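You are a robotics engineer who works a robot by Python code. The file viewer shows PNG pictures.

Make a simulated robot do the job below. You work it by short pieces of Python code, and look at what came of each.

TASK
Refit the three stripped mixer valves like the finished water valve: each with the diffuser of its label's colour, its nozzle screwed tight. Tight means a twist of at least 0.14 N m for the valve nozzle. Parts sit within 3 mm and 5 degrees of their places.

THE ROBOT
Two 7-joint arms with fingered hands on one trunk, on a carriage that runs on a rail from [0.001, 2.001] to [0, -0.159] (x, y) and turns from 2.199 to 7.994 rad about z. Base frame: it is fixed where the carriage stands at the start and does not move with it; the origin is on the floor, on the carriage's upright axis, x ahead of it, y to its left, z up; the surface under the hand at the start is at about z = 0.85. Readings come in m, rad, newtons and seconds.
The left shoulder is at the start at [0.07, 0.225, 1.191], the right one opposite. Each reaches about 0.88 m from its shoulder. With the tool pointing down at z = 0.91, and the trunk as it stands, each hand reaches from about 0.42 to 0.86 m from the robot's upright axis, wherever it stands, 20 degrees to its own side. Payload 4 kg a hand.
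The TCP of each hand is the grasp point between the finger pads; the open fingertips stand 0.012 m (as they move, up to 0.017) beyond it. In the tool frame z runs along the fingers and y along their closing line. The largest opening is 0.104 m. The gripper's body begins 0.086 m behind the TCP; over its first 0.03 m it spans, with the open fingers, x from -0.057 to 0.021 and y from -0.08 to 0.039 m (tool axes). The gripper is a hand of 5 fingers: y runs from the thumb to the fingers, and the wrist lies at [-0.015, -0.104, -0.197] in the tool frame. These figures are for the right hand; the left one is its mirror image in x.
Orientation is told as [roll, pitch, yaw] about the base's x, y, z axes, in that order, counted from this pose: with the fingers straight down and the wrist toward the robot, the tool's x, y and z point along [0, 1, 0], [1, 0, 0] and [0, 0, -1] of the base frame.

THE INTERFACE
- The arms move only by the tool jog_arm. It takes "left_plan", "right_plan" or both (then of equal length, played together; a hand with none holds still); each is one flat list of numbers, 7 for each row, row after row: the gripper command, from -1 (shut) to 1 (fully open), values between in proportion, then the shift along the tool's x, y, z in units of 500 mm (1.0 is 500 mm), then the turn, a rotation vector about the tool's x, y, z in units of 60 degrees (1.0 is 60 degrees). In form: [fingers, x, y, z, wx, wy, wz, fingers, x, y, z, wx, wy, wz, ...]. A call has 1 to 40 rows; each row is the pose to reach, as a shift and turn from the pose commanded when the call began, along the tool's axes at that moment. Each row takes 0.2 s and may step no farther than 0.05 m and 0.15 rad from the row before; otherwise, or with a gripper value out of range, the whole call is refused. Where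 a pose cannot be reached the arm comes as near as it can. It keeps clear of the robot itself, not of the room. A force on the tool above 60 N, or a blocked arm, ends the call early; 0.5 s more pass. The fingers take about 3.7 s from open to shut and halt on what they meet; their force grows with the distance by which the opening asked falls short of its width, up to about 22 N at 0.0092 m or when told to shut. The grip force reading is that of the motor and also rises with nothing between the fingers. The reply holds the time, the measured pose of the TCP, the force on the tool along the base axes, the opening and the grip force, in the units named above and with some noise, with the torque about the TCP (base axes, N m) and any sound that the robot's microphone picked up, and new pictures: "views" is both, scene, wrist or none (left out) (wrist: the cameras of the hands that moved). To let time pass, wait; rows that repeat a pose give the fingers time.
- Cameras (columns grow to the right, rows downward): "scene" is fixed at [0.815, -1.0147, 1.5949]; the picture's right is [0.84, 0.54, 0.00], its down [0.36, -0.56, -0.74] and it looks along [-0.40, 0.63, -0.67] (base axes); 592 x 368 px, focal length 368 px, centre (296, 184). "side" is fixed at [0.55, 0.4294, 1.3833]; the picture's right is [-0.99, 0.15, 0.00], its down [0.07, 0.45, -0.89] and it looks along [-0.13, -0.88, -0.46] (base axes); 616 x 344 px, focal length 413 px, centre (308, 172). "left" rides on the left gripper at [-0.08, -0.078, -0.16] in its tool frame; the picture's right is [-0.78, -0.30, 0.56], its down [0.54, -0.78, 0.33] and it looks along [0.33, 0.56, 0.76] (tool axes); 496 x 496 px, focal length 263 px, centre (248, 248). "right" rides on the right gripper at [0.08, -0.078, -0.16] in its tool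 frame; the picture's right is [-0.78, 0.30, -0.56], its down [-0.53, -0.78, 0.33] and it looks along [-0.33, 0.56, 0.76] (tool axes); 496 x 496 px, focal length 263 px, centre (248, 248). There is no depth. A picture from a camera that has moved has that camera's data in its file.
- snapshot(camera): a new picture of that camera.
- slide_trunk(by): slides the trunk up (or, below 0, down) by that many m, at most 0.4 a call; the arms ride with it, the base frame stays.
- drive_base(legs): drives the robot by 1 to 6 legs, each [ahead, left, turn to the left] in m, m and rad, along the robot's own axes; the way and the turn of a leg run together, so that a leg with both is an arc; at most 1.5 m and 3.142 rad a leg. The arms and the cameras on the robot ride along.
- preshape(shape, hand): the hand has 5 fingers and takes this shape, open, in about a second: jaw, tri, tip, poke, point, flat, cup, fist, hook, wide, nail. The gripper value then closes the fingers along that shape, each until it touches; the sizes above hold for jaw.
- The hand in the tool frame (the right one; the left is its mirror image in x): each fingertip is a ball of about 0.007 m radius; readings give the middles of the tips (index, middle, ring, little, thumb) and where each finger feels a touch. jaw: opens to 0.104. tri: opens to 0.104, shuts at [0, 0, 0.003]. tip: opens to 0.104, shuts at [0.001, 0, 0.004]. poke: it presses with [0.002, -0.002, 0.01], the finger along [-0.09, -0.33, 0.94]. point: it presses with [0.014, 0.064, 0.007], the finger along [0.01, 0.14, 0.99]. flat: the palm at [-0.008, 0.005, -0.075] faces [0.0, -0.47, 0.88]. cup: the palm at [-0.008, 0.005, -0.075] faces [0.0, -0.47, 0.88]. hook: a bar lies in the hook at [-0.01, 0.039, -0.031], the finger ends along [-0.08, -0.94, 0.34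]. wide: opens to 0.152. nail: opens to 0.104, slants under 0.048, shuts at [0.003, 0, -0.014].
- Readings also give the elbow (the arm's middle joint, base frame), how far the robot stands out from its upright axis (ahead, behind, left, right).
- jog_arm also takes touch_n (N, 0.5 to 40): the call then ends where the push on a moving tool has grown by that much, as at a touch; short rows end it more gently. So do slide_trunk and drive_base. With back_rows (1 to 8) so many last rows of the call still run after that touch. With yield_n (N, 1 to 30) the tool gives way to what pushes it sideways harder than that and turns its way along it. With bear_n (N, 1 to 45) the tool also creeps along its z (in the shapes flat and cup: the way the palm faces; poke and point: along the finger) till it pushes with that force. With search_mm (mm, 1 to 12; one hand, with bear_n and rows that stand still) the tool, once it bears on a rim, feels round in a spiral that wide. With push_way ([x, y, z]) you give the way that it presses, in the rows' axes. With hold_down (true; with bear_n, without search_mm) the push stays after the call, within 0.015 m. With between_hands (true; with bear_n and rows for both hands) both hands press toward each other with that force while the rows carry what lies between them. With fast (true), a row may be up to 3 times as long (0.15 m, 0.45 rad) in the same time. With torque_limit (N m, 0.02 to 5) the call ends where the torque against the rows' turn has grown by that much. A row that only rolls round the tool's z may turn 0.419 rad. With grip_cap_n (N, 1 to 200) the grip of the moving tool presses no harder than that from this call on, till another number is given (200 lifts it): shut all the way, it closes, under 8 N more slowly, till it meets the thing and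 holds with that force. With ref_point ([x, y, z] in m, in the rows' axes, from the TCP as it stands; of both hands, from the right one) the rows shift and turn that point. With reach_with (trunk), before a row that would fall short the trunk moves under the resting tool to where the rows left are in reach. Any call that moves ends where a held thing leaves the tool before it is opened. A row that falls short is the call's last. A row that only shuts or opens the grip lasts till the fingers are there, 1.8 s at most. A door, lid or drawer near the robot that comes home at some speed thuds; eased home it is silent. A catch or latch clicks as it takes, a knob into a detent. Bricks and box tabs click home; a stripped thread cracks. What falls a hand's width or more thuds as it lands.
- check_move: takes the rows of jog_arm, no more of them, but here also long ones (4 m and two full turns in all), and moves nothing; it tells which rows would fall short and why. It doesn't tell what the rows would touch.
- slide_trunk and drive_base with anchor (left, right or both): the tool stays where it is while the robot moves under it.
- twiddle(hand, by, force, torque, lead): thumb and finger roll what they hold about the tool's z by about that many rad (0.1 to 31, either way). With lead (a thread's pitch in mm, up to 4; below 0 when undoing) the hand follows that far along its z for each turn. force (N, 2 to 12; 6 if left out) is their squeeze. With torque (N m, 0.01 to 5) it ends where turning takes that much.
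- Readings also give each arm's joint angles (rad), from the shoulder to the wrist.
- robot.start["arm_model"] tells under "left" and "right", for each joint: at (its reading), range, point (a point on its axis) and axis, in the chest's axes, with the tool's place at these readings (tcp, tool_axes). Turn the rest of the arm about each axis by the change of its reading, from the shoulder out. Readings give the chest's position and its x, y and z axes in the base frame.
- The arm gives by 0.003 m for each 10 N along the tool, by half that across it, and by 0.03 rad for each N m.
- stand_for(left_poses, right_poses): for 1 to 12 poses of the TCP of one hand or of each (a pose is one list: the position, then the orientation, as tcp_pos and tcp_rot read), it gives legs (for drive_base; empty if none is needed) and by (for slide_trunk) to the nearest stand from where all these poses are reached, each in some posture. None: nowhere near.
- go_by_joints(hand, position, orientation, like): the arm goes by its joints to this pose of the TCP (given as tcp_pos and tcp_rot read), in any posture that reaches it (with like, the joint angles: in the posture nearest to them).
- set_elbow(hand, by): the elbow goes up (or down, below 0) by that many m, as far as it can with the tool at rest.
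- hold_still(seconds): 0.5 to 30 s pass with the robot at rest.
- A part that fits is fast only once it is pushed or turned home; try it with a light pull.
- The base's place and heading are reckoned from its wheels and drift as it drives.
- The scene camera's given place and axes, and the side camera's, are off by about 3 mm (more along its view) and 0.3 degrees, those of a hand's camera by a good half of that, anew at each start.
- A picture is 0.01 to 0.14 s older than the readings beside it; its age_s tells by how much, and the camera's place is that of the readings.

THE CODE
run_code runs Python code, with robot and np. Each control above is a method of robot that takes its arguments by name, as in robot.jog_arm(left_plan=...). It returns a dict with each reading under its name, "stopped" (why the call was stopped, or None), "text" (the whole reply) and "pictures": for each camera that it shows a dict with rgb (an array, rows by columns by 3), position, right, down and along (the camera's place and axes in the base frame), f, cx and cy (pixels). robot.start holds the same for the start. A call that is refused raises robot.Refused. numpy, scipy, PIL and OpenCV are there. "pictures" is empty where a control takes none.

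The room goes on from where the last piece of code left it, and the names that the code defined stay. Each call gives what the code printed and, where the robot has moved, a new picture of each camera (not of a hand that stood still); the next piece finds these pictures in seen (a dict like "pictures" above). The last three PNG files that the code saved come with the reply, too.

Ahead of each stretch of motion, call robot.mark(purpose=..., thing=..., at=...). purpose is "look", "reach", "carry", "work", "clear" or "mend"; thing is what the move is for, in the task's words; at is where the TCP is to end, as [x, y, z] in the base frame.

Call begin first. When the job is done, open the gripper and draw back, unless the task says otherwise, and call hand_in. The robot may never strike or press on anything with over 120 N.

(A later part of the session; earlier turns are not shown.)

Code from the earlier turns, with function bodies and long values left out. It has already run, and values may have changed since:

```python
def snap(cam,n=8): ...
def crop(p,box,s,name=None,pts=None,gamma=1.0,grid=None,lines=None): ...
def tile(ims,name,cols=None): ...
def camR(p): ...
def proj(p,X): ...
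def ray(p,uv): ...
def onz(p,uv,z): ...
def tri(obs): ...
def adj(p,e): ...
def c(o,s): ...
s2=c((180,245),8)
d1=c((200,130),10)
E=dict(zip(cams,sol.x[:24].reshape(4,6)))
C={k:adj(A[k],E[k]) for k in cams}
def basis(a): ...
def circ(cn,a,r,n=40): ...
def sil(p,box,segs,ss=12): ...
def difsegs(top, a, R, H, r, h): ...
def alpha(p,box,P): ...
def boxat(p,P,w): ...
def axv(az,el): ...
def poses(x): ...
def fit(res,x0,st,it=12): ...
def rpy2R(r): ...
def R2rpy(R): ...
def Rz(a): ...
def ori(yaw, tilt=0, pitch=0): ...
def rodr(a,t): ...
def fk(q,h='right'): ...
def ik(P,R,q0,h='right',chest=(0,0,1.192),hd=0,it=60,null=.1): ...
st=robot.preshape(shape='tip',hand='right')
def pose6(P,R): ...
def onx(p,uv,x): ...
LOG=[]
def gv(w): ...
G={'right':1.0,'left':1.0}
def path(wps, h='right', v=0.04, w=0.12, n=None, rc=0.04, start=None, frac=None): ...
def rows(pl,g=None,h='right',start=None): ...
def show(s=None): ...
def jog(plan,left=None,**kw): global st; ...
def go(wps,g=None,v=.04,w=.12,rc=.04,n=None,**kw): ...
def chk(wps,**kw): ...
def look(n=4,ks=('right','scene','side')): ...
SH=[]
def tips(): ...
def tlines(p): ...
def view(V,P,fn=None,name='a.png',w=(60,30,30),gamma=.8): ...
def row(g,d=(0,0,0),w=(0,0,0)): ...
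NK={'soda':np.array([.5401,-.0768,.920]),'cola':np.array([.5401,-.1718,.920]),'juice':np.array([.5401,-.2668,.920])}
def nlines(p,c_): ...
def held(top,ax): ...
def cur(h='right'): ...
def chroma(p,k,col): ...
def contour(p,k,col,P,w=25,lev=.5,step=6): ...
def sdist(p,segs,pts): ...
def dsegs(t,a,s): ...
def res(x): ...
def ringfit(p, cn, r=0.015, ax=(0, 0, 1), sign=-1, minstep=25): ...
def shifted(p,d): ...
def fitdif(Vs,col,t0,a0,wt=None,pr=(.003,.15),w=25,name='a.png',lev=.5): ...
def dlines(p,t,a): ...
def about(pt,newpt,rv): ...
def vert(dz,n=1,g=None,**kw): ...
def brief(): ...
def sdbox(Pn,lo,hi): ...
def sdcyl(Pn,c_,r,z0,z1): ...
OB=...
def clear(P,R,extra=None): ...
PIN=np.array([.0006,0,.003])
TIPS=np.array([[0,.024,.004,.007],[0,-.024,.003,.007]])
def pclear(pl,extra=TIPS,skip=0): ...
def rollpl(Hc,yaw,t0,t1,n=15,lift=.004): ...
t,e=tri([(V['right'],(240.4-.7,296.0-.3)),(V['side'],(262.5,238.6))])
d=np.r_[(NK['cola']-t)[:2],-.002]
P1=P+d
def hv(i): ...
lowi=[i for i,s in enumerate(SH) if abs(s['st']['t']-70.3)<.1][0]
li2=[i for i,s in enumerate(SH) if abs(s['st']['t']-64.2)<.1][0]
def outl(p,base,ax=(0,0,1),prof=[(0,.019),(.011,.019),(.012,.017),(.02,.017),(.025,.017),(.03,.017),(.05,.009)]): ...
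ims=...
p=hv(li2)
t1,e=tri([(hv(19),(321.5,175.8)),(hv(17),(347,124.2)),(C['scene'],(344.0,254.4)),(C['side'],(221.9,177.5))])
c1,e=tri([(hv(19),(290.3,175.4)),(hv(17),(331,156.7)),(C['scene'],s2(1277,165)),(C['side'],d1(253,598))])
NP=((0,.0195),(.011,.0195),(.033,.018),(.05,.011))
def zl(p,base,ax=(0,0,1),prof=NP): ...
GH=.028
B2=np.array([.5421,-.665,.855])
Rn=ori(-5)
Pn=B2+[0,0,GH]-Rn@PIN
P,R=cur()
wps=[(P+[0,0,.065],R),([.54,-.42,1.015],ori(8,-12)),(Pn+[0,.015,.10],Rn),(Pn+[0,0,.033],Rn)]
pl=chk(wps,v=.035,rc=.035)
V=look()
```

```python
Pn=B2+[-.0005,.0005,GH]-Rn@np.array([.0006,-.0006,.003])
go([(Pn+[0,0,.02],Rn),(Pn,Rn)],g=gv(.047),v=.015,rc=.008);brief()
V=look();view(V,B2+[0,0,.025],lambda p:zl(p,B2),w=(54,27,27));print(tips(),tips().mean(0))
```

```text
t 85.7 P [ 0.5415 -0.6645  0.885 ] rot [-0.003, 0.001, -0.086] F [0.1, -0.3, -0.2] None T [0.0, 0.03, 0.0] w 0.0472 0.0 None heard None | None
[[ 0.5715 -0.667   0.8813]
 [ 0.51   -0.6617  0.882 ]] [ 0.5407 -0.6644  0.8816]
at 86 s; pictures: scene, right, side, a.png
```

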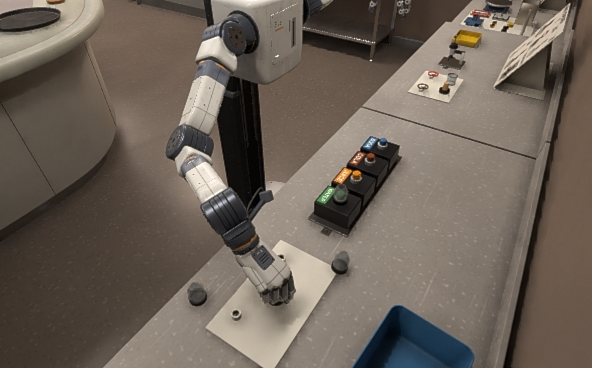

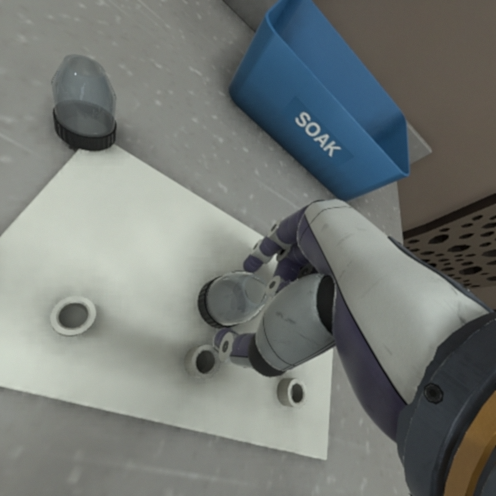

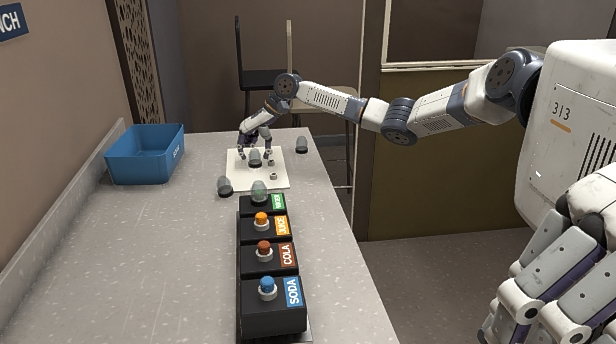

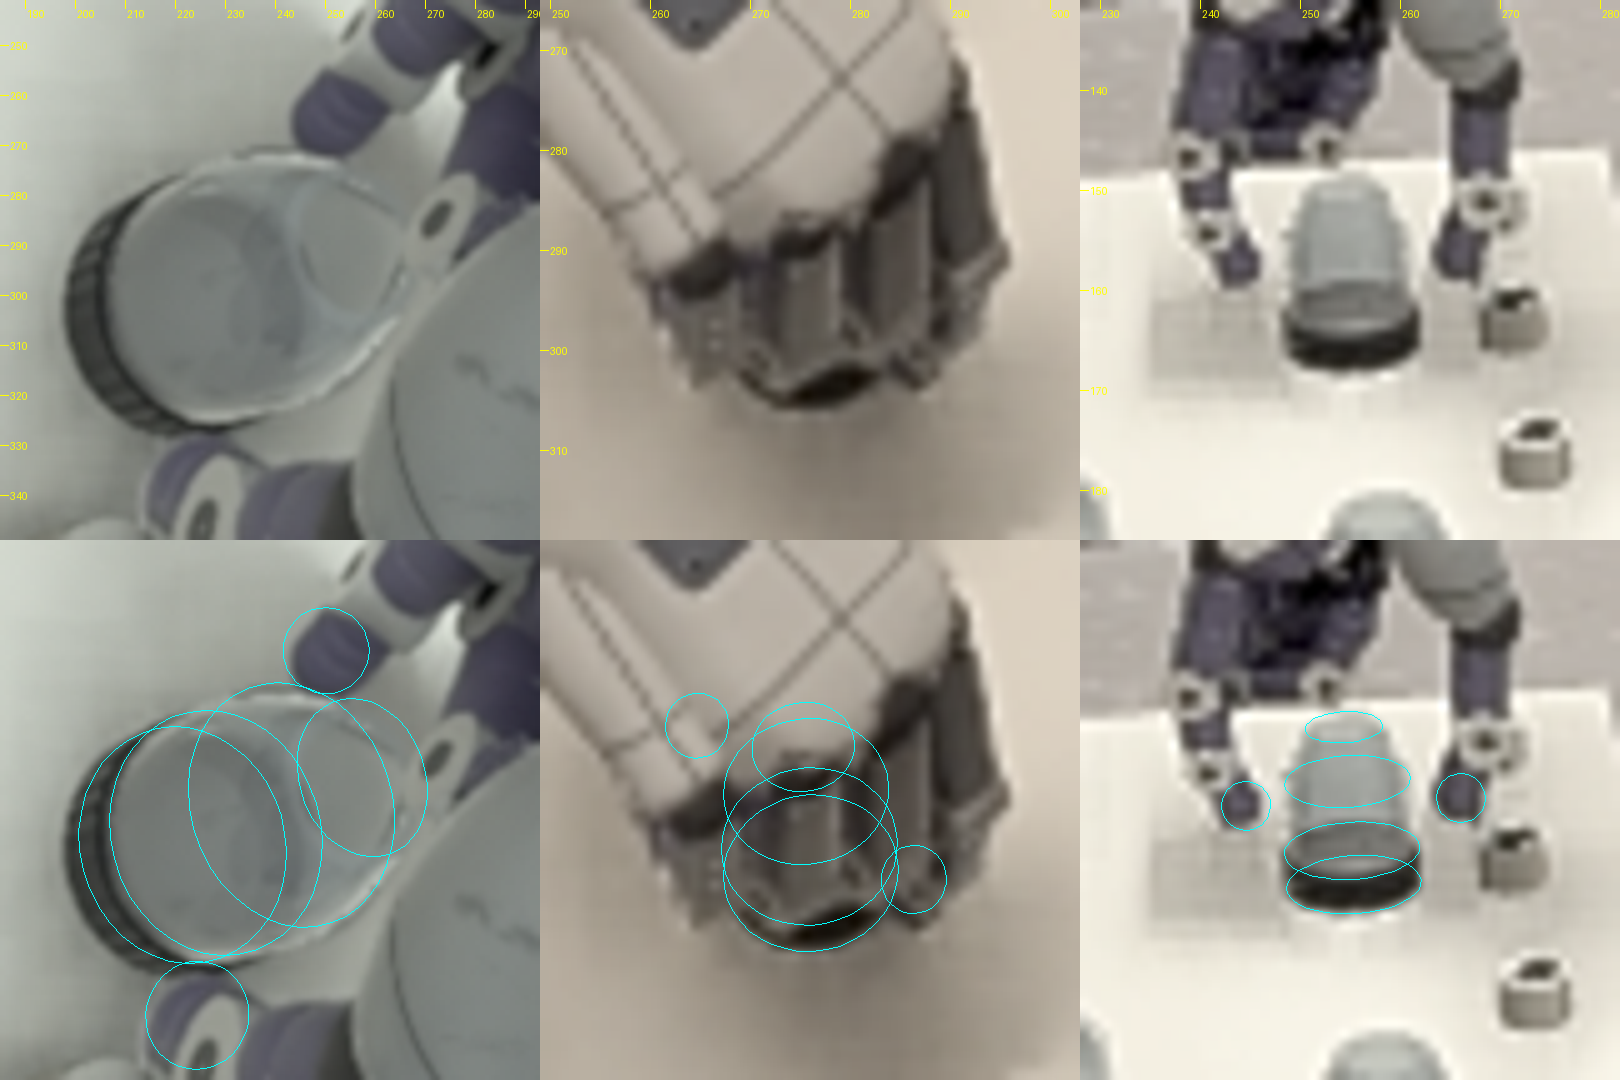

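```python
d=[.0013,0,0]
jog(row(G['right'],d)+row(-1,d)+row(-1,d),grip_cap_n=9);brief()
V=look();view(V,B2+[0,0,.025],lambda p:zl(p,B2),w=(54,27,27));print(tips(),tips().mean(0))
P,R=cur();bt=R.T@(B2+[-.0005,.001,0]-P);print(bt)
OB.pop('n2')
Rs=ori(20);Ps=NK['soda']+[0,0,.026]-Rs@bt
wps=[(P+[0,0,.075],R),([.545,-.47,1.02],None),([.545,-.2,1.025],None),(Ps+[0,-.005,.03],Rs),(Ps,Rs)]
NZ=np.r_[TIPS,[[x,y,.026,.006] for x,y in [(.015,0),(-.015,0),(0,.015),(0,-.015),(0,0)]]]
pl=chk(wps,v=.038,rc=.035);pclear(pl,NZ)
```

```text
t 87.6 P [ 0.5414 -0.6635  0.8848] rot [-0.003, 0.001, -0.086] F [-0.1, -0.6, 1.2] [0.05, -0.06, 0.12] T [0.02, 0.02, -0.01] w 0.0317 9.0 [[0.0005, 0.0165, 0.0035], None, None, None, [0.0007, -0.0187, 0.0035]] heard None | None
[[ 0.5636 -0.6647  0.8805]
 [ 0.517  -0.6618  0.8817]] [ 0.5403 -0.6632  0.8811]
[-0.0004  0.0003  0.0298]
21 rows every row is in reach
right fingertips at the last pose, as now bent (base frame): [[0.559, -0.068, 0.974], [0.538, -0.085, 1.033], [0.54, -0.102, 1.041], [0.544, -0.113, 1.046], [0.516, -0.085, 0.975]]
clear [(0.0053, 'mat'), (0.0221, 'r2'), (0.0496, 'r2'), (0.0729, 'r2'), (0.0835, 'r1'), (0.082, 'n1'), (0.0806, 'n1'), (0.0907, 'n1'), (0.0627, 'wn'), (0.0357, 'wn'), (0.0297, 'wn'), (0.0304, 'wn'), (0.0391, 'wn'), (0.0538, 'juice'), (0.0552, 'juice'), (0.0525, 'cola'), (0.0475, 'cola'), (0.0427, 'soda'), (0.0289, 'soda'), (0.0133, 'soda'), (0.0058, 'soda')]
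at 88 s; pictures: scene, right, side, a.png
```

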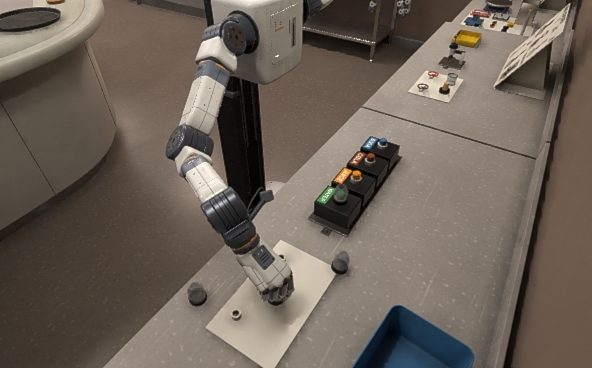

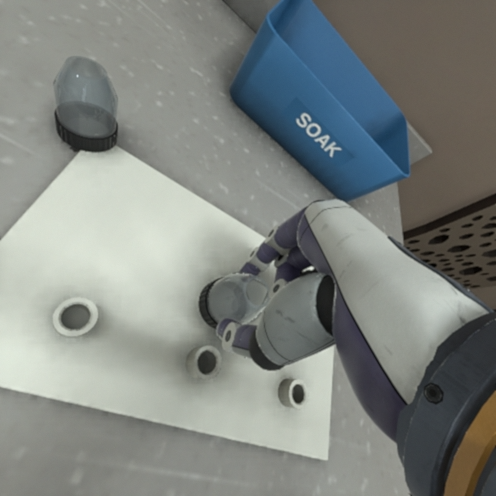

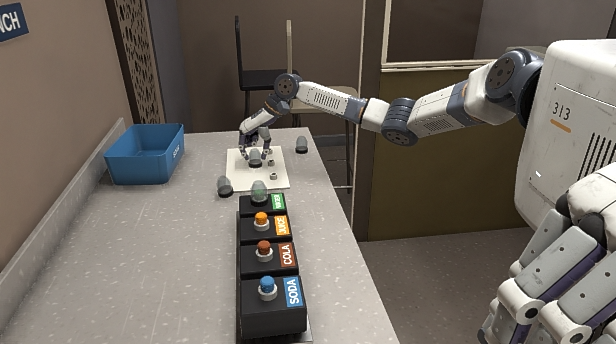

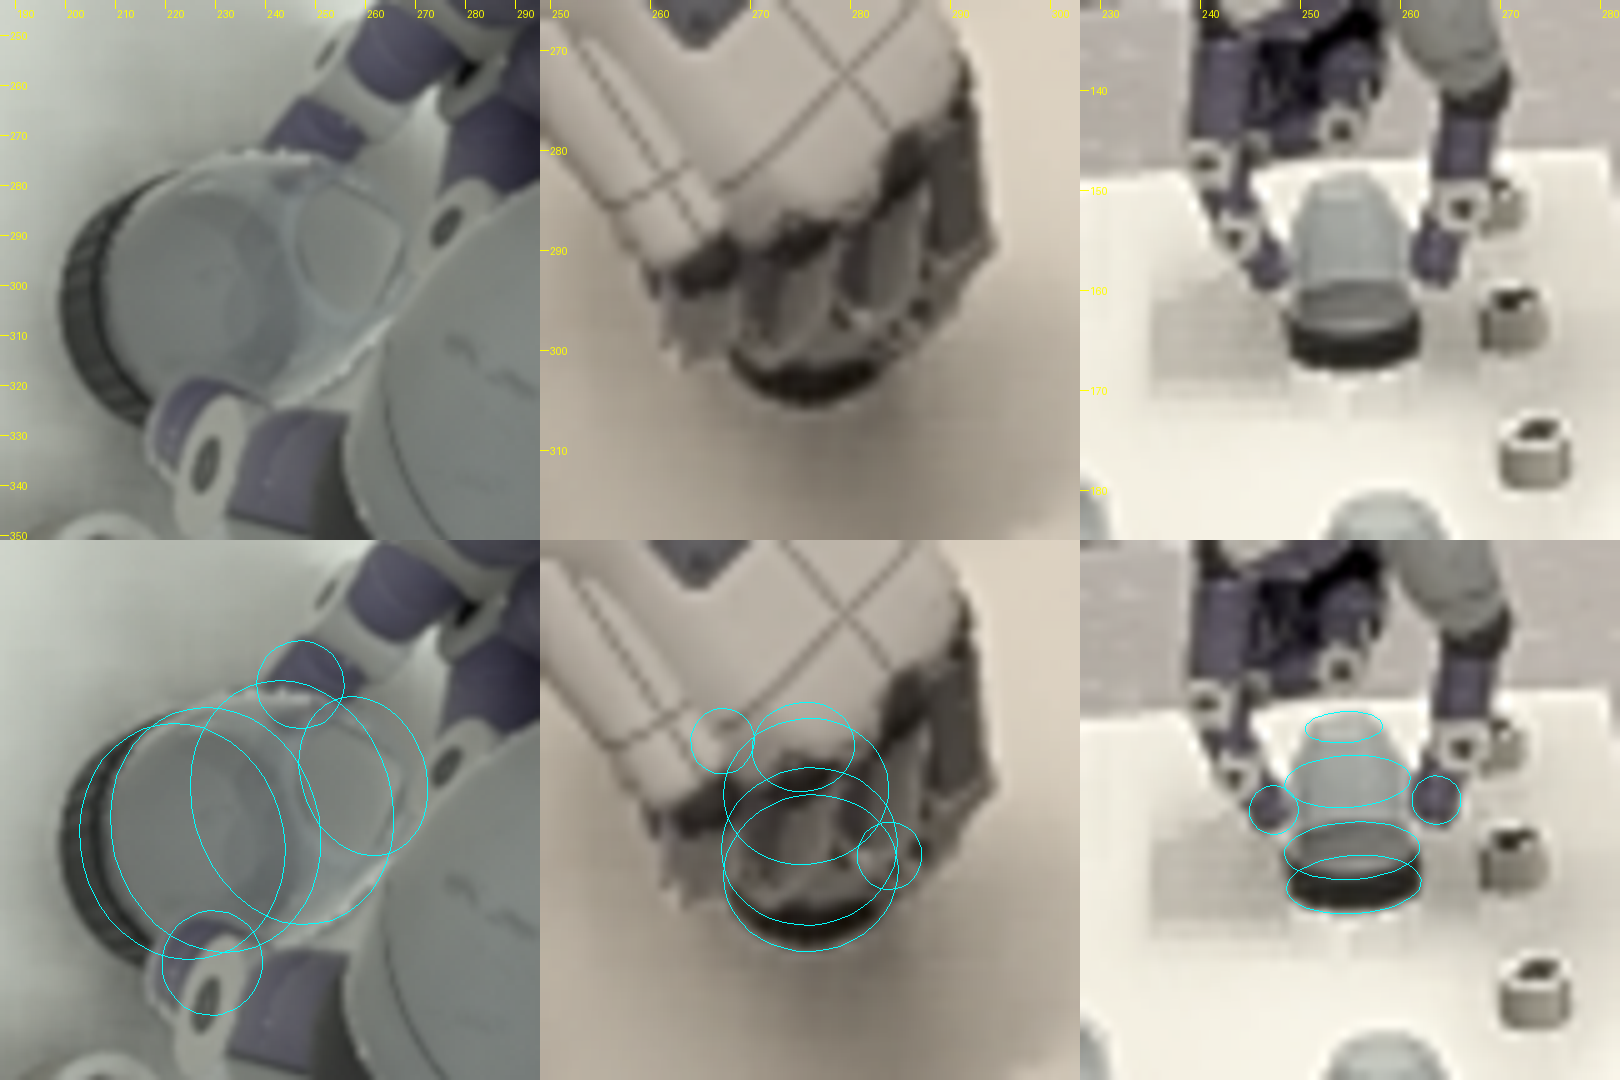

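```python
bt=np.array([.001,-.001,.031]);Ps=NK['soda']+[0,0,.024]-Rs@bt
wps=[(P+[0,0,.075],R),([.545,-.47,1.025],None),([.545,-.2,1.025],None),(Ps+[0,-.005,.03],Rs),(Ps,Rs)]
robot.mark(purpose='carry',thing='valve nozzle for the soda valve',at=[float(x) for x in Ps-[0,0,.028]])
go(wps,v=.038,rc=.035);show()
V=look();bb,aa=held(bt,[0,0,-1]);print(bb,aa)
view(V,NK['soda']+[0,0,.03],lambda p:zl(p,bb,aa)+nlines(p,NK['soda'])[:1],w=(54,22,33))
for k in V: print(k,ringfit(V[k],NK['soda']))
```

```text
t: 92.4
right_tcp_pos: [0.5409, -0.0774, 0.9759]
right_tcp_rot: [0.001, 0.0, 0.349]
right_ft_force: [0.1, -0.4, 0.1]
right_wrist_torque: [-0.01, -0.01, 0.0]
right_gripper_width: 0.0317
right_finger_force: 9.2
right_fingertips: [[0.0007, 0.0223, 0.0043], [-0.0079, -0.0021, -0.0591], [-0.0251, -0.004, -0.0657], [-0.0369, -0.005, -0.0704], [-0.0004, -0.0244, 0.0031]]
right_touch: [[0.0002, 0.0169, 0.0047], -, -, -, [0.0008, -0.0192, 0.0034]]
right_joint angles: [0.773, 0.368, -0.639, 2.002, 0.562, -1.735, 0.515]
right_elbow: [0.3044, -0.3363, 0.9746]
right joints allow a turn about the tool's z of: [0.524, -3.665]
chest position: [0.0001, -0.0001, 1.1928]
[ 0.5394 -0.077   0.9448] [ 0.0003 -0.0009  1.    ]
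Traceback (most recent call last):
  File "code44", line 8, in <module>
    for k in V: print(k,ringfit(V[k],NK['soda']))
                        ~~~~~~~^^^^^^^^^^^^^^^^^
  File "code18", line 41, in ringfit
    s=least_squares(lambda x:np.r_[sdist(p,[circ(cn,ax,r+x[2]*.001),np.r_[circ(cn,ax,r+x[2]*.001),circ(np.array(cn)-[0,0,.0105],ax,r+x[2]*.001)]][:1],pts-x[:2]),x[2]*3],[0,0,0],loss='cauchy',f_scale=.25)
  File "code18", line 41, in <lambda>
    s=least_squares(lambda x:np.r_[sdist(p,[circ(cn,ax,r+x[2]*.001),np.r_[circ(cn,ax,r+x[2]*.001),circ(np.array(cn)-[0,0,.0105],ax,r+x[2]*.001)]][:1],pts-x[:2]),x[2]*3],[0,0,0],loss='cauchy',f_scale=.25)
                                                                                                                                                      ~~~^~~~~~
ValueError: operands could not be broadcast together with shapes (0,) (2,)
at 92 s; pictures: scene, right, side, a.png
```

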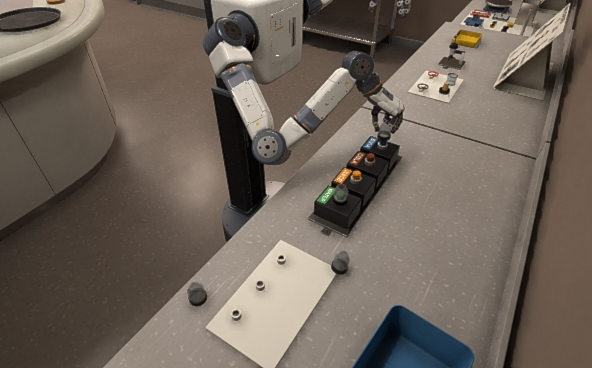

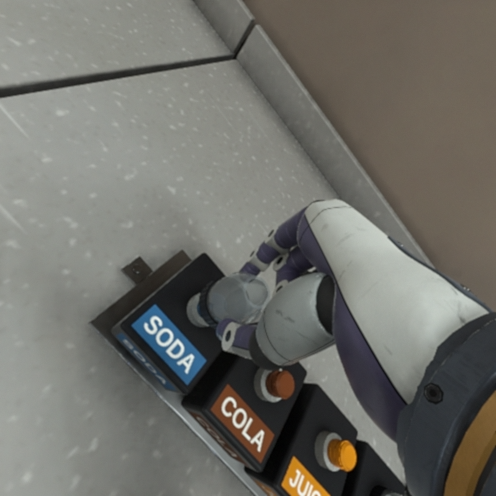

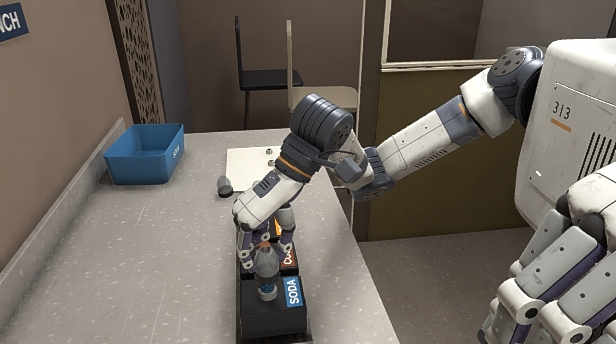

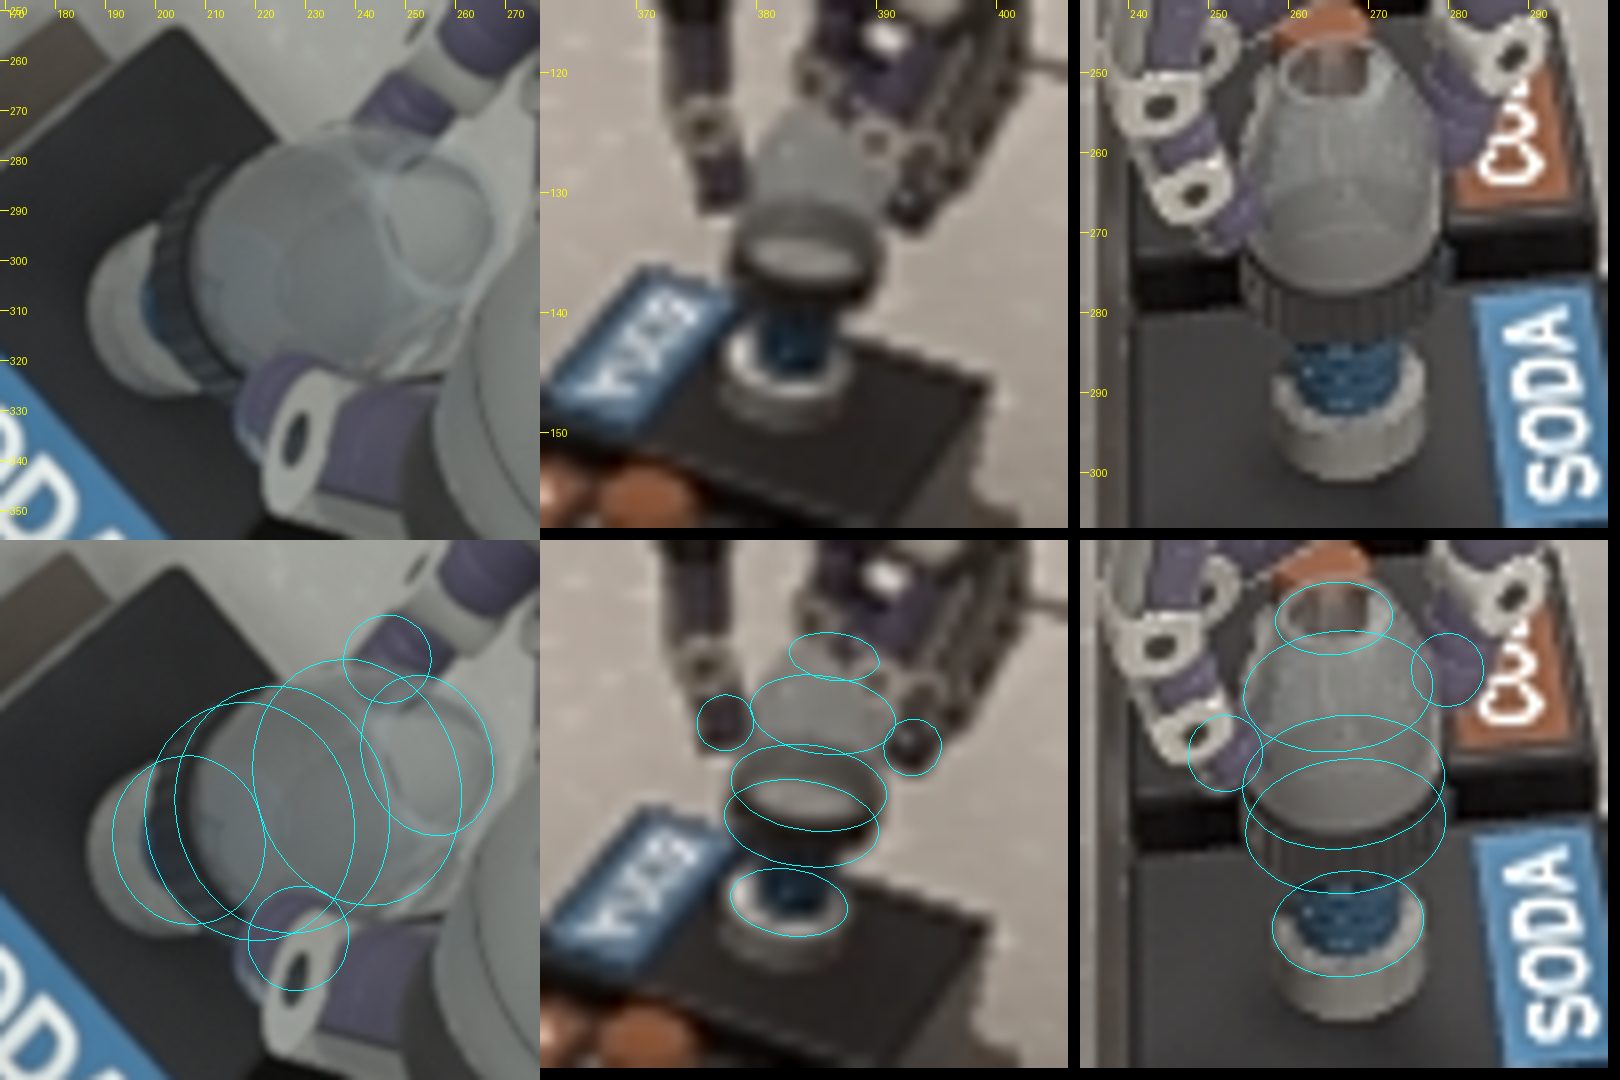

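```python
P,R=cur();P1=P+[.0003,0,0]
pl=[(P1-[0,0,z],R) for z in [.004,.009,.014,.019,.023,.026,.029,.032,.035,.038]]
jog(rows(pl),touch_n=3);show()
V=look();bb,aa=held(bt,[0,0,-1]);print(bb,aa)
view(V,NK['soda']+[0,0,.015],lambda p:zl(p,bb,aa)+nlines(p,NK['soda']-[0,0,.0105])[:1],w=(54,22,33))
```

```text
t: 95.0
right_tcp_pos: [0.5407, -0.0767, 0.9434]
right_tcp_rot: [0.001, -0.002, 0.349]
right_ft_force: [0.8, -0.2, 1.0]
right_wrist_torque: [-0.01, 0.0, 0.01]
right_gripper_width: 0.0315
right_finger_force: 8.9
right_fingertips: [[0.0008, 0.0217, 0.0037], [-0.0079, -0.0021, -0.0591], [-0.0251, -0.004, -0.0657], [-0.0369, -0.005, -0.0704], [-0.0004, -0.0244, 0.0031]]
right_touch: [[0.0, 0.0183, 0.0041], -, -, -, [0.0014, -0.0179, 0.0027]]
right_joint angles: [0.709, 0.384, -0.661, 1.99, 0.52, -1.658, 0.508]
right_elbow: [0.2901, -0.3398, 0.9589]
right joints allow a turn about the tool's z of: [0.698, -3.665]
chest position: [0.0001, -0.0002, 1.1928]
stopped in row 10 (right hand): the force on the tool changed by as much as was asked; the commanded pose now lies on the row's line, as far along as the tool got
[ 0.5396 -0.0766  0.9128] [-0.0015 -0.0016  1.    ]
at 95 s; pictures: scene, right, side, a.png
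```

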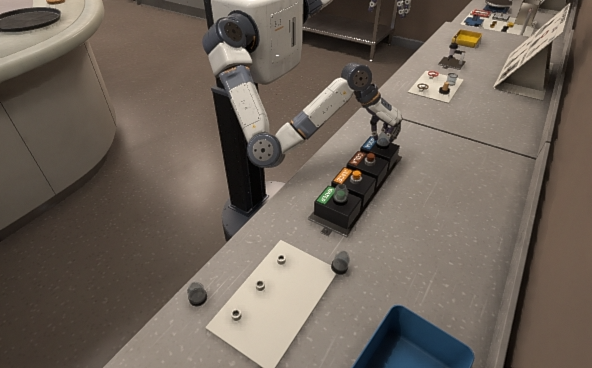

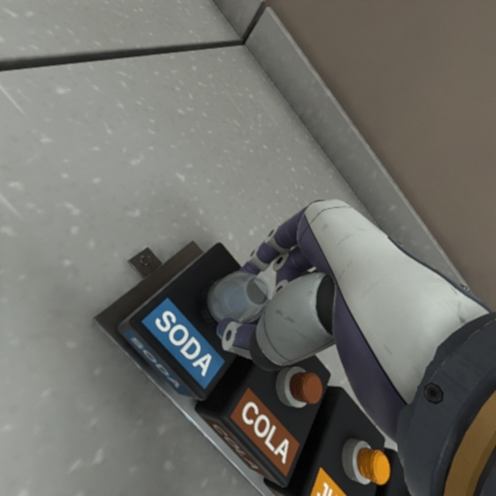

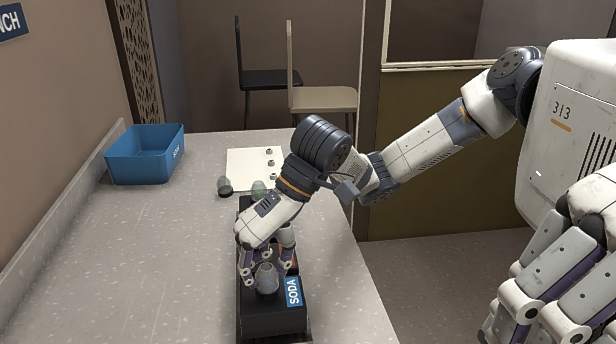

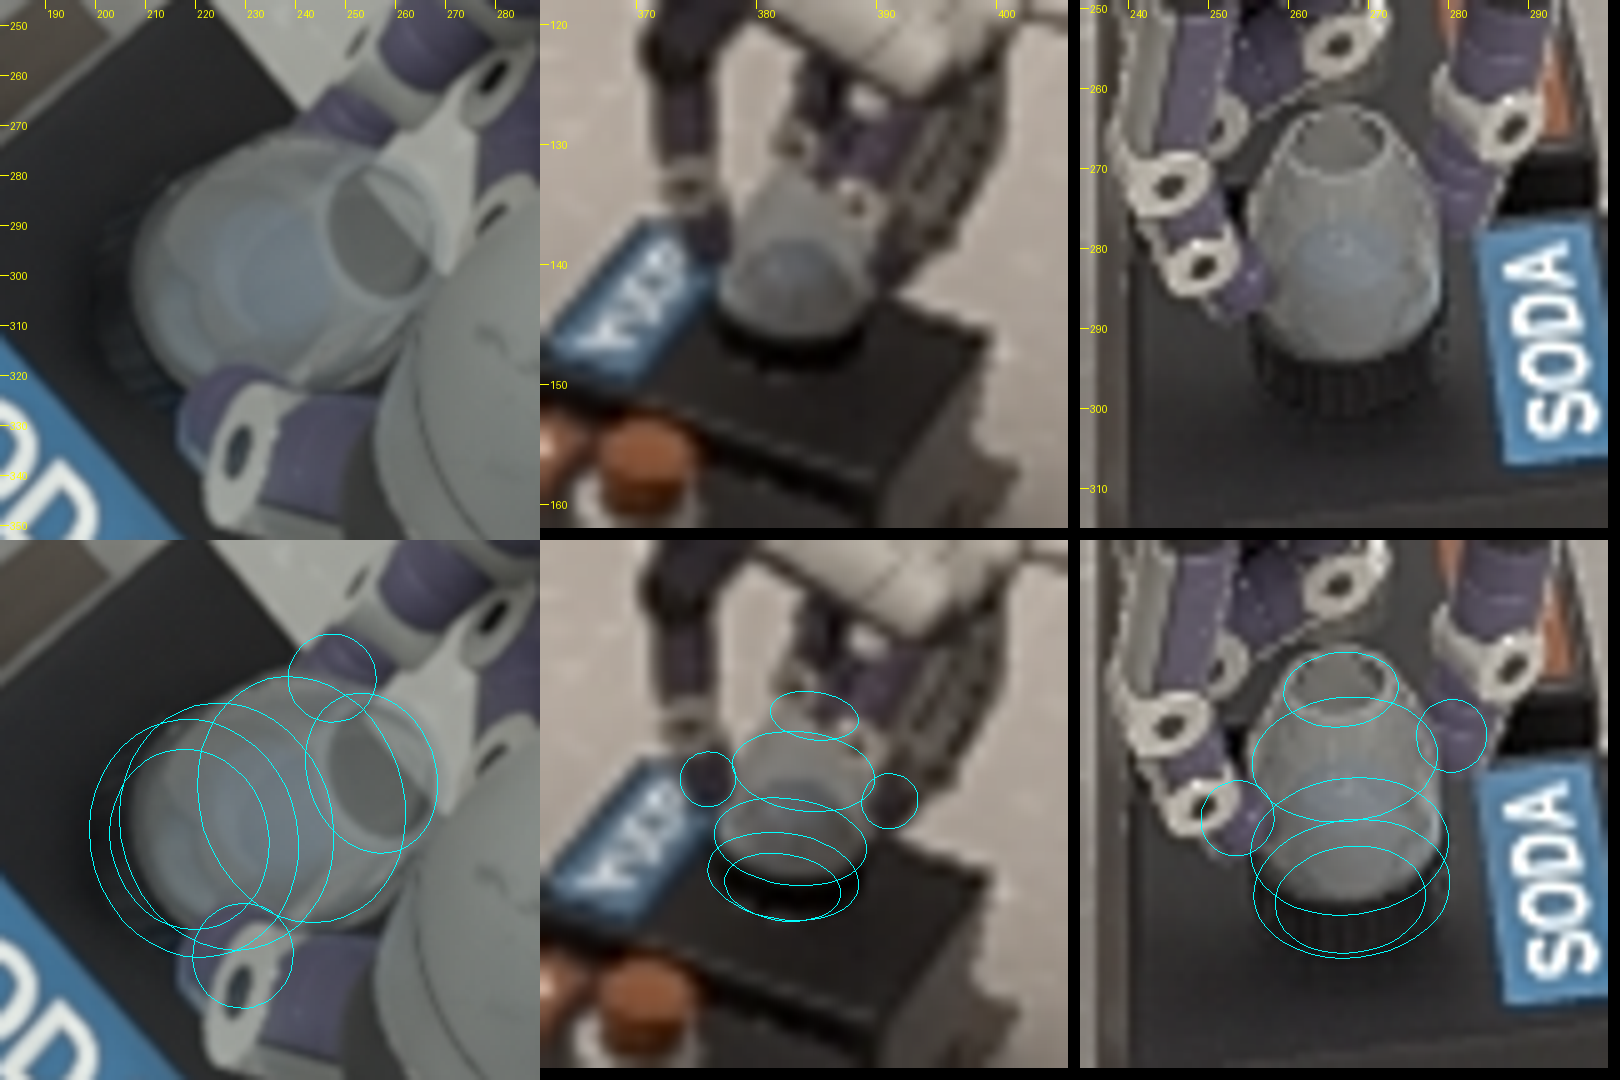

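```python
Vpre=V
robot.mark(purpose='work',thing='valve nozzle on the soda valve',at=[float(x) for x in cur()[0]-[0,0,.003]])
st=robot.twiddle(hand='right',by=3.2,force=8,torque=0.2,lead=2.5);LOG.append(st);show()
V=look();
view(V,NK['soda']+[0,0,.015],lambda p:zl(p,bb,aa),w=(54,22,33))
```

```text
t: 107.8
right_tcp_pos: [0.5405, -0.0779, 0.9423]
right_tcp_rot: [0.001, -0.002, 0.349]
right_ft_force: [-0.6, -0.9, -0.5]
right_wrist_torque: [0.0, 0.01, -0.02]
right_gripper_width: 0.0348
right_finger_force: 0.0
right_fingertips: [[0.0064, 0.0262, 0.0051], [-0.0089, -0.0025, -0.0515], [-0.0244, -0.0047, -0.0601], [-0.0361, -0.0068, -0.0647], [-0.006, -0.0278, 0.0034]]
right_joint angles: [0.705, 0.386, -0.663, 1.99, 0.518, -1.655, 0.508]
right_elbow: [0.2892, -0.3401, 0.9598]
chest position: [0.0001, -0.0002, 1.1928]
fingers rolled: 3.246
strokes: 6
at 108 s; pictures: scene, right, side, a.png
```

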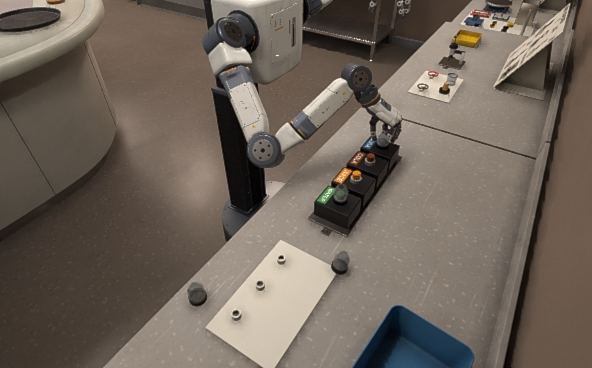

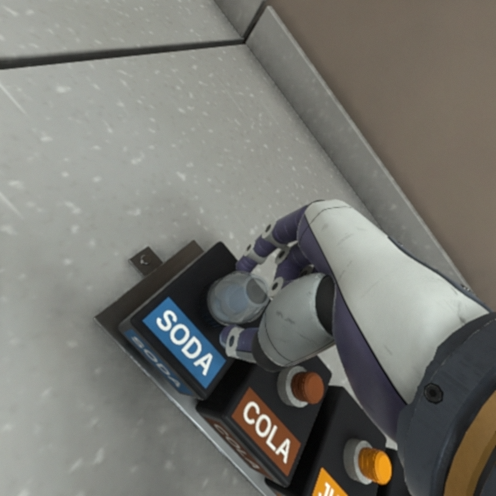

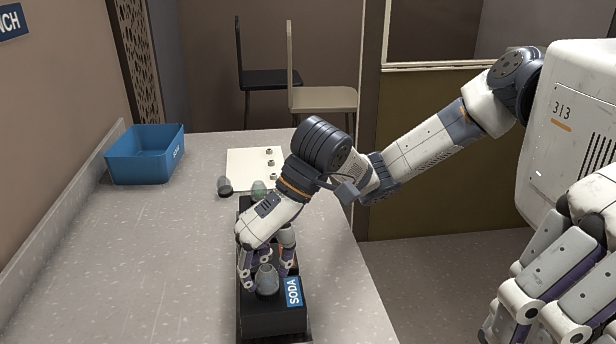

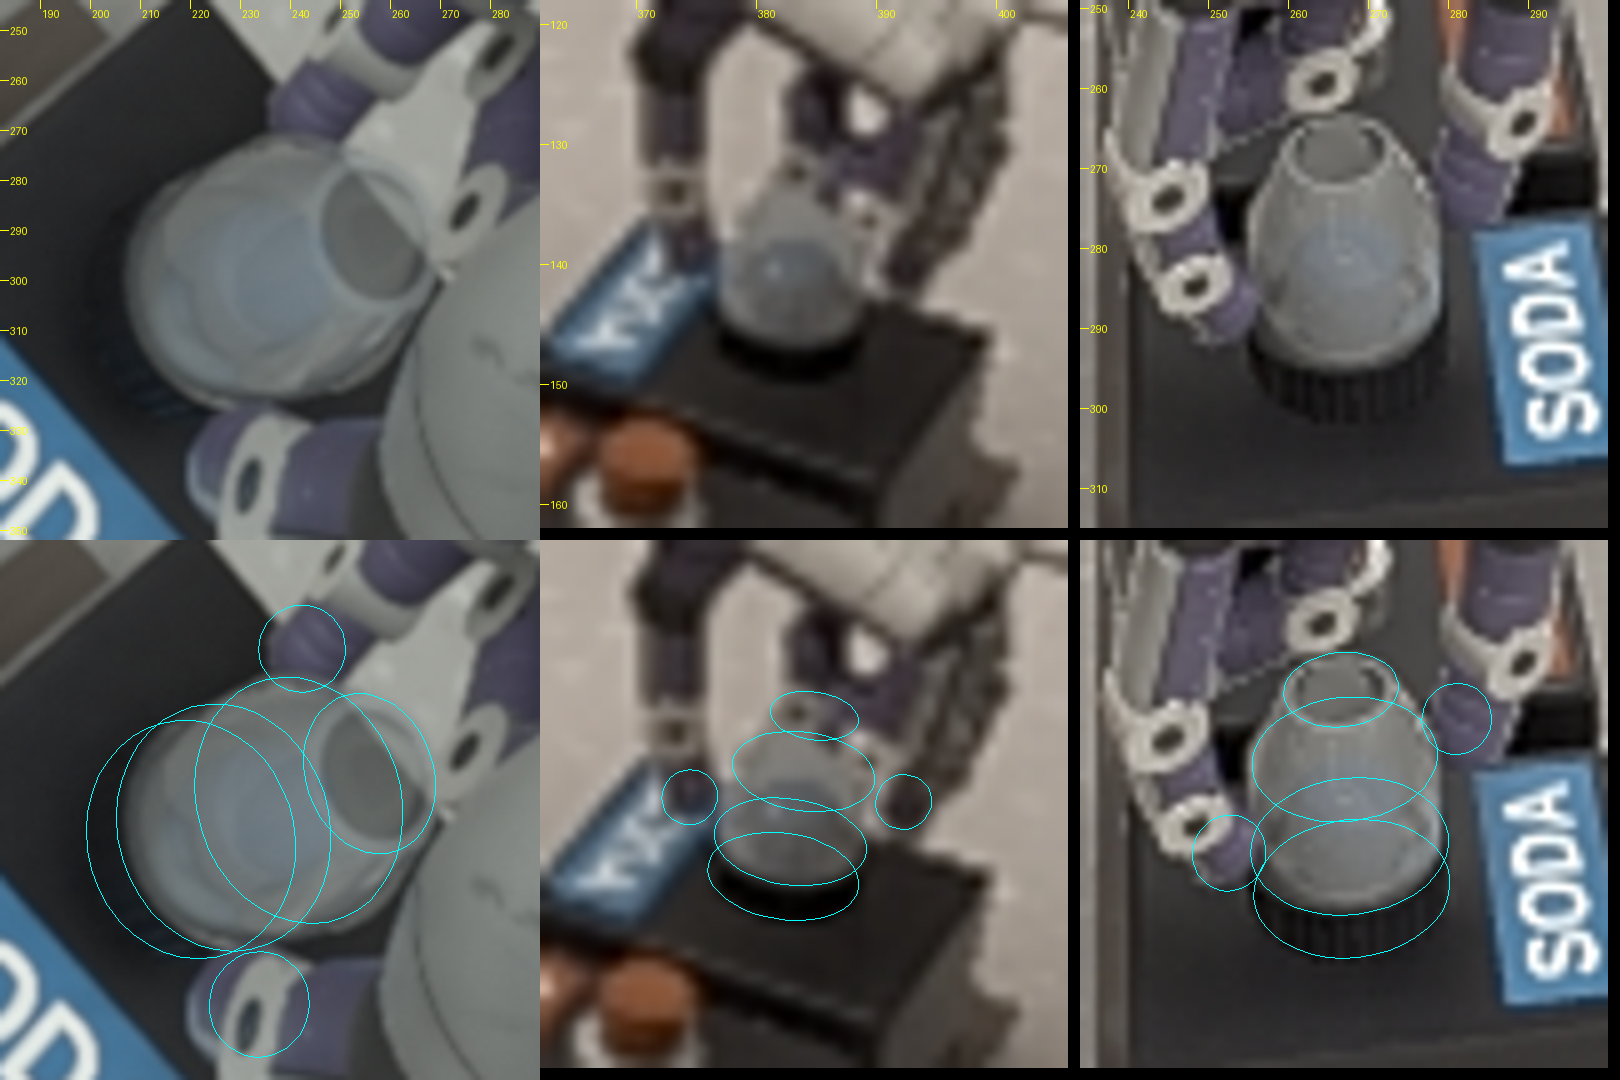

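```python
Vmid=V
st=robot.twiddle(hand='right',by=7,force=8,torque=0.2,lead=3);LOG.append(st);show()
V=look();
view(V,NK['soda']+[0,0,.015],lambda p:zl(p,bb,aa),w=(54,22,33))
```

```text
t: 144.7
right_tcp_pos: [0.5393, -0.0773, 0.9417]
right_tcp_rot: [-0.005, -0.003, 1.948]
right_ft_force: [0.1, 0.6, -0.2]
right_mean force: [-0.26, 0.5, -0.08]
right_wrist_torque: [0.02, 0.02, -0.04]
right_gripper_width: 0.0448
right_finger_force: 0.0
right_fingertips: [[0.0001, 0.0292, 0.0036], [-0.0095, -0.0041, -0.046], [-0.0246, -0.0066, -0.0567], [-0.0366, -0.0083, -0.0627], [0.0003, -0.0295, 0.0031]]
right_joint angles: [0.969, 0.375, -0.723, 1.419, 1.499, -1.737, -1.117]
right_elbow: [0.3437, -0.3401, 1.0216]
chest position: [0.0001, -0.0002, 1.1928]
fingers rolled: 5.061
strokes: 9
stopped: the twist at the wrist rose to the torque asked for
at 145 s; pictures: scene, right, side, a.png
```

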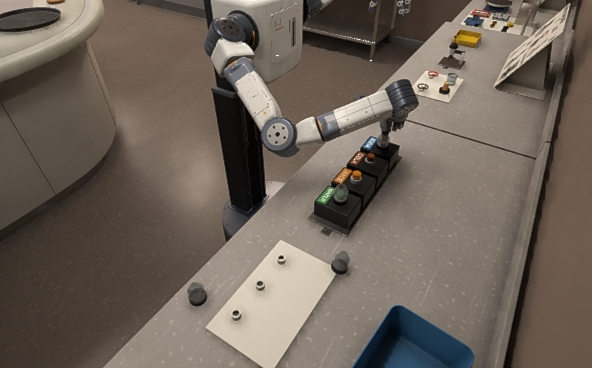

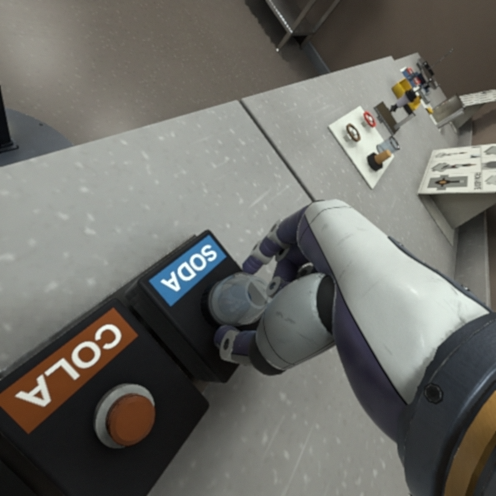

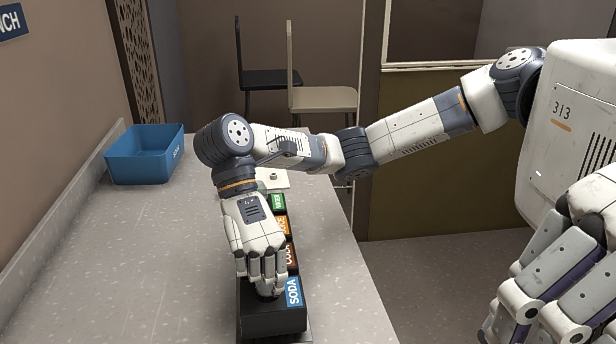

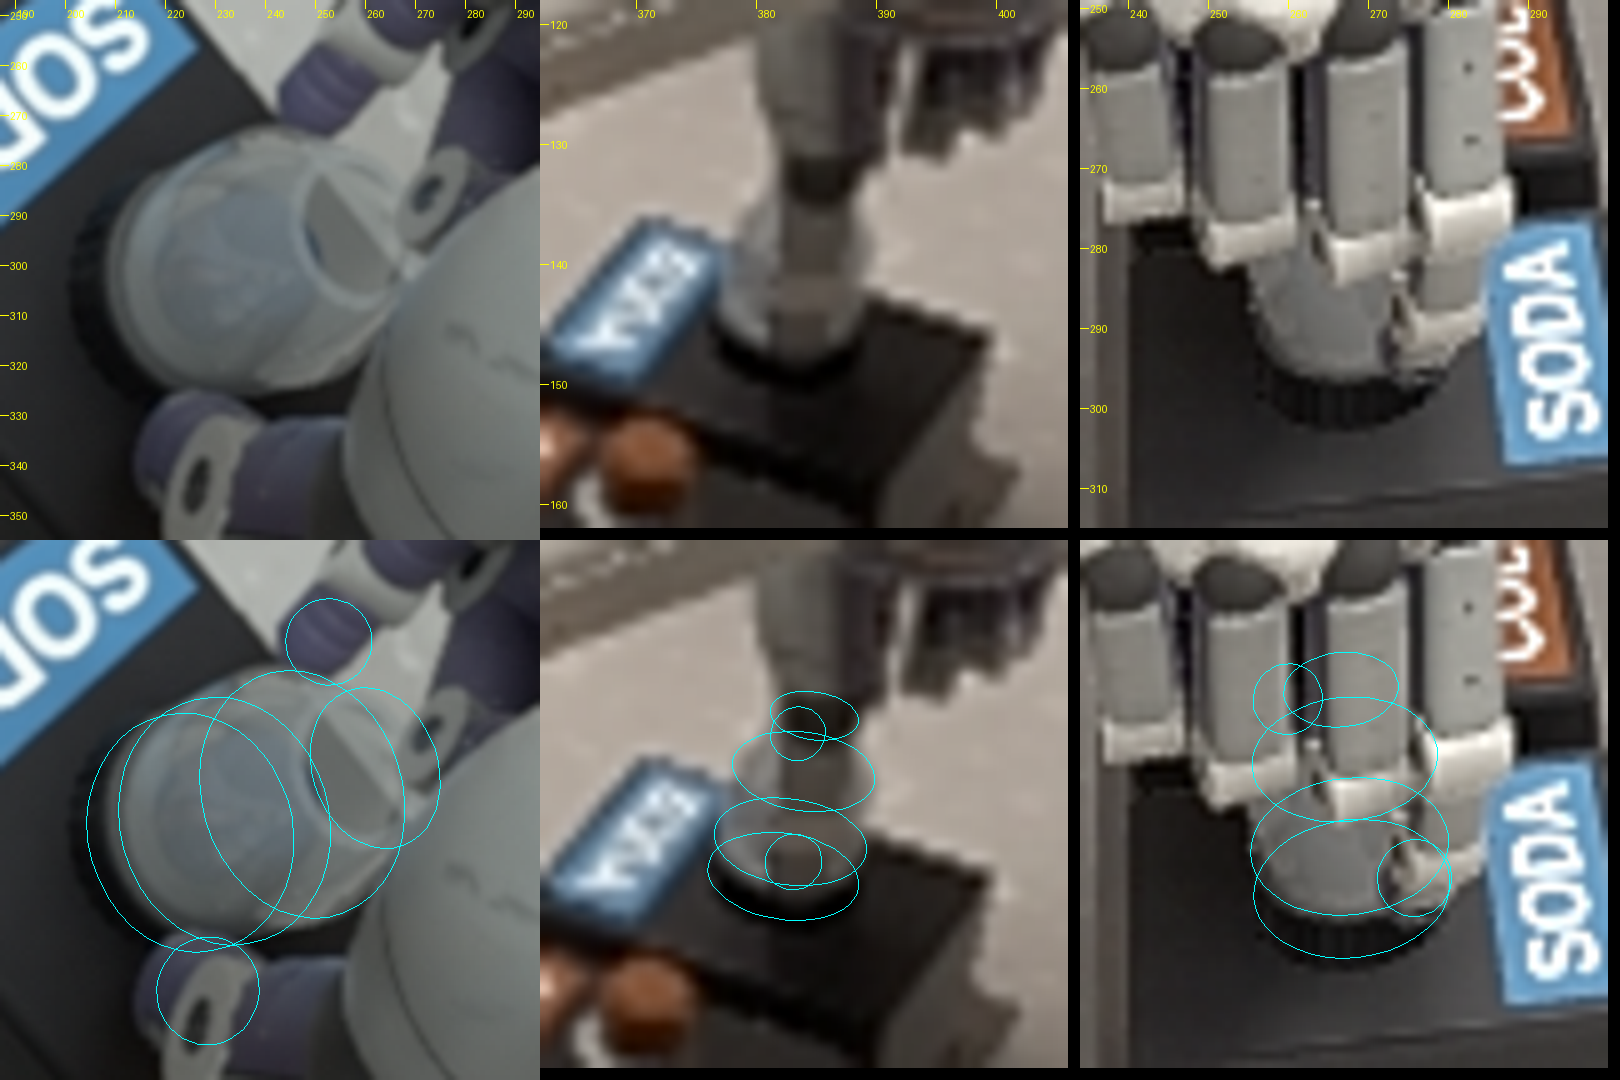

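```python
print(LOG[-1].get('heard'),LOG[-2].get('heard'))
OB['soda']=('c',[.54,-.0768],.018,.9,.961)
G['right']=gv(.050)
B3=np.array([.393,-.7566,.85]);Rn=ori(-15);Pn=B3+[0,0,GH]-Rn@PIN
P,R=cur()
wps=[(P+[0,0,.065],R),([.48,-.40,1.02],ori(35)),(Pn+[0.005,.02,.11],Rn),(Pn+[0,0,.035],Rn)]
pl=path(wps,v=.038,rc=.03);r=robot.check_move(right_plan=rows(pl));print(len(pl),r['text']);pclear(pl,np.array([[0,.031,.004,.007],[0,-.032,.003,.007]]))
assert 'every row is in reach' in r['text']
robot.mark(purpose='reach',thing='valve nozzle',at=[float(x) for x in Pn])
jog(rows(pl,gv(.050)));show()
V=look();view(V,B3+[0,0,.035],lambda p:zl(p,B3),w=(54,27,27));print(tips().mean(0))
ims=[]
for k in ['side','scene']:
    for P_ in [[.5401,-.0768,.9105],[.5401,-.362,.9105]]:
        w_=22 if k=='side' else 16
        ims.append(crop(V[k],tuple(boxat(V[k],np.array(P_)+[0,0,.025],w_)),220//w_,gamma=.7,lines=zl(V[k],P_)))
tile(ims,'b.png')
```

```text
None None
27 every row is in reach
right fingertips at the last pose, as now bent (base frame): [[0.42, -0.764, 0.912], [0.386, -0.764, 0.963], [0.379, -0.779, 0.973], [0.375, -0.79, 0.979], [0.363, -0.749, 0.913]]
clear [(-0.0, 'soda'), (0.0074, 'soda'), (0.0276, 'soda'), (0.0357, 'soda'), (0.0388, 'soda'), (0.0531, 'soda'), (0.0627, 'cola'), (0.0645, 'cola'), (0.0712, 'juice'), (0.0674, 'juice'), (0.065, 'wn'), (0.0605, 'wn'), (0.0508, 'wn'), (0.0509, 'wn'), (0.0617, 'wn'), (0.0866, 'wn'), (0.1192, 'wn'), (0.1352, 'r1'), (0.1267, 'r1'), (0.1266, 'r1'), (0.1245, 'r2'), (0.1074, 'n3'), (0.0895, 'n3'), (0.0675, 'n3'), (0.036, 'n3'), (0.0161, 'n3'), (0.0106, 'n3')]
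t: 150.5
right_tcp_pos: [0.392, -0.7565, 0.9152]
right_tcp_rot: [-0.005, 0.0, -0.258]
right_ft_force: [-0.2, 0.6, 0.3]
right_wrist_torque: [-0.02, 0.04, -0.02]
right_gripper_width: 0.049
right_finger_force: 0.0
right_fingertips: [[0.0001, 0.0324, 0.0041], [-0.0095, -0.0041, -0.046], [-0.024, -0.0074, -0.0555], [-0.0356, -0.0076, -0.0621], [0.0002, -0.0332, 0.0024]]
right_joint angles: [-0.194, 1.087, 0.735, 1.192, 1.19, -1.225, -0.445]
right_elbow: [0.056, -0.5342, 1.0479]
right joints allow a turn about the tool's z of: [2.618, -0.698]
chest position: [-0.0009, -0.0009, 1.1929]
[ 0.3915 -0.7566  0.9114]
at 151 s; pictures: scene, right, side, a.png, b.png
```

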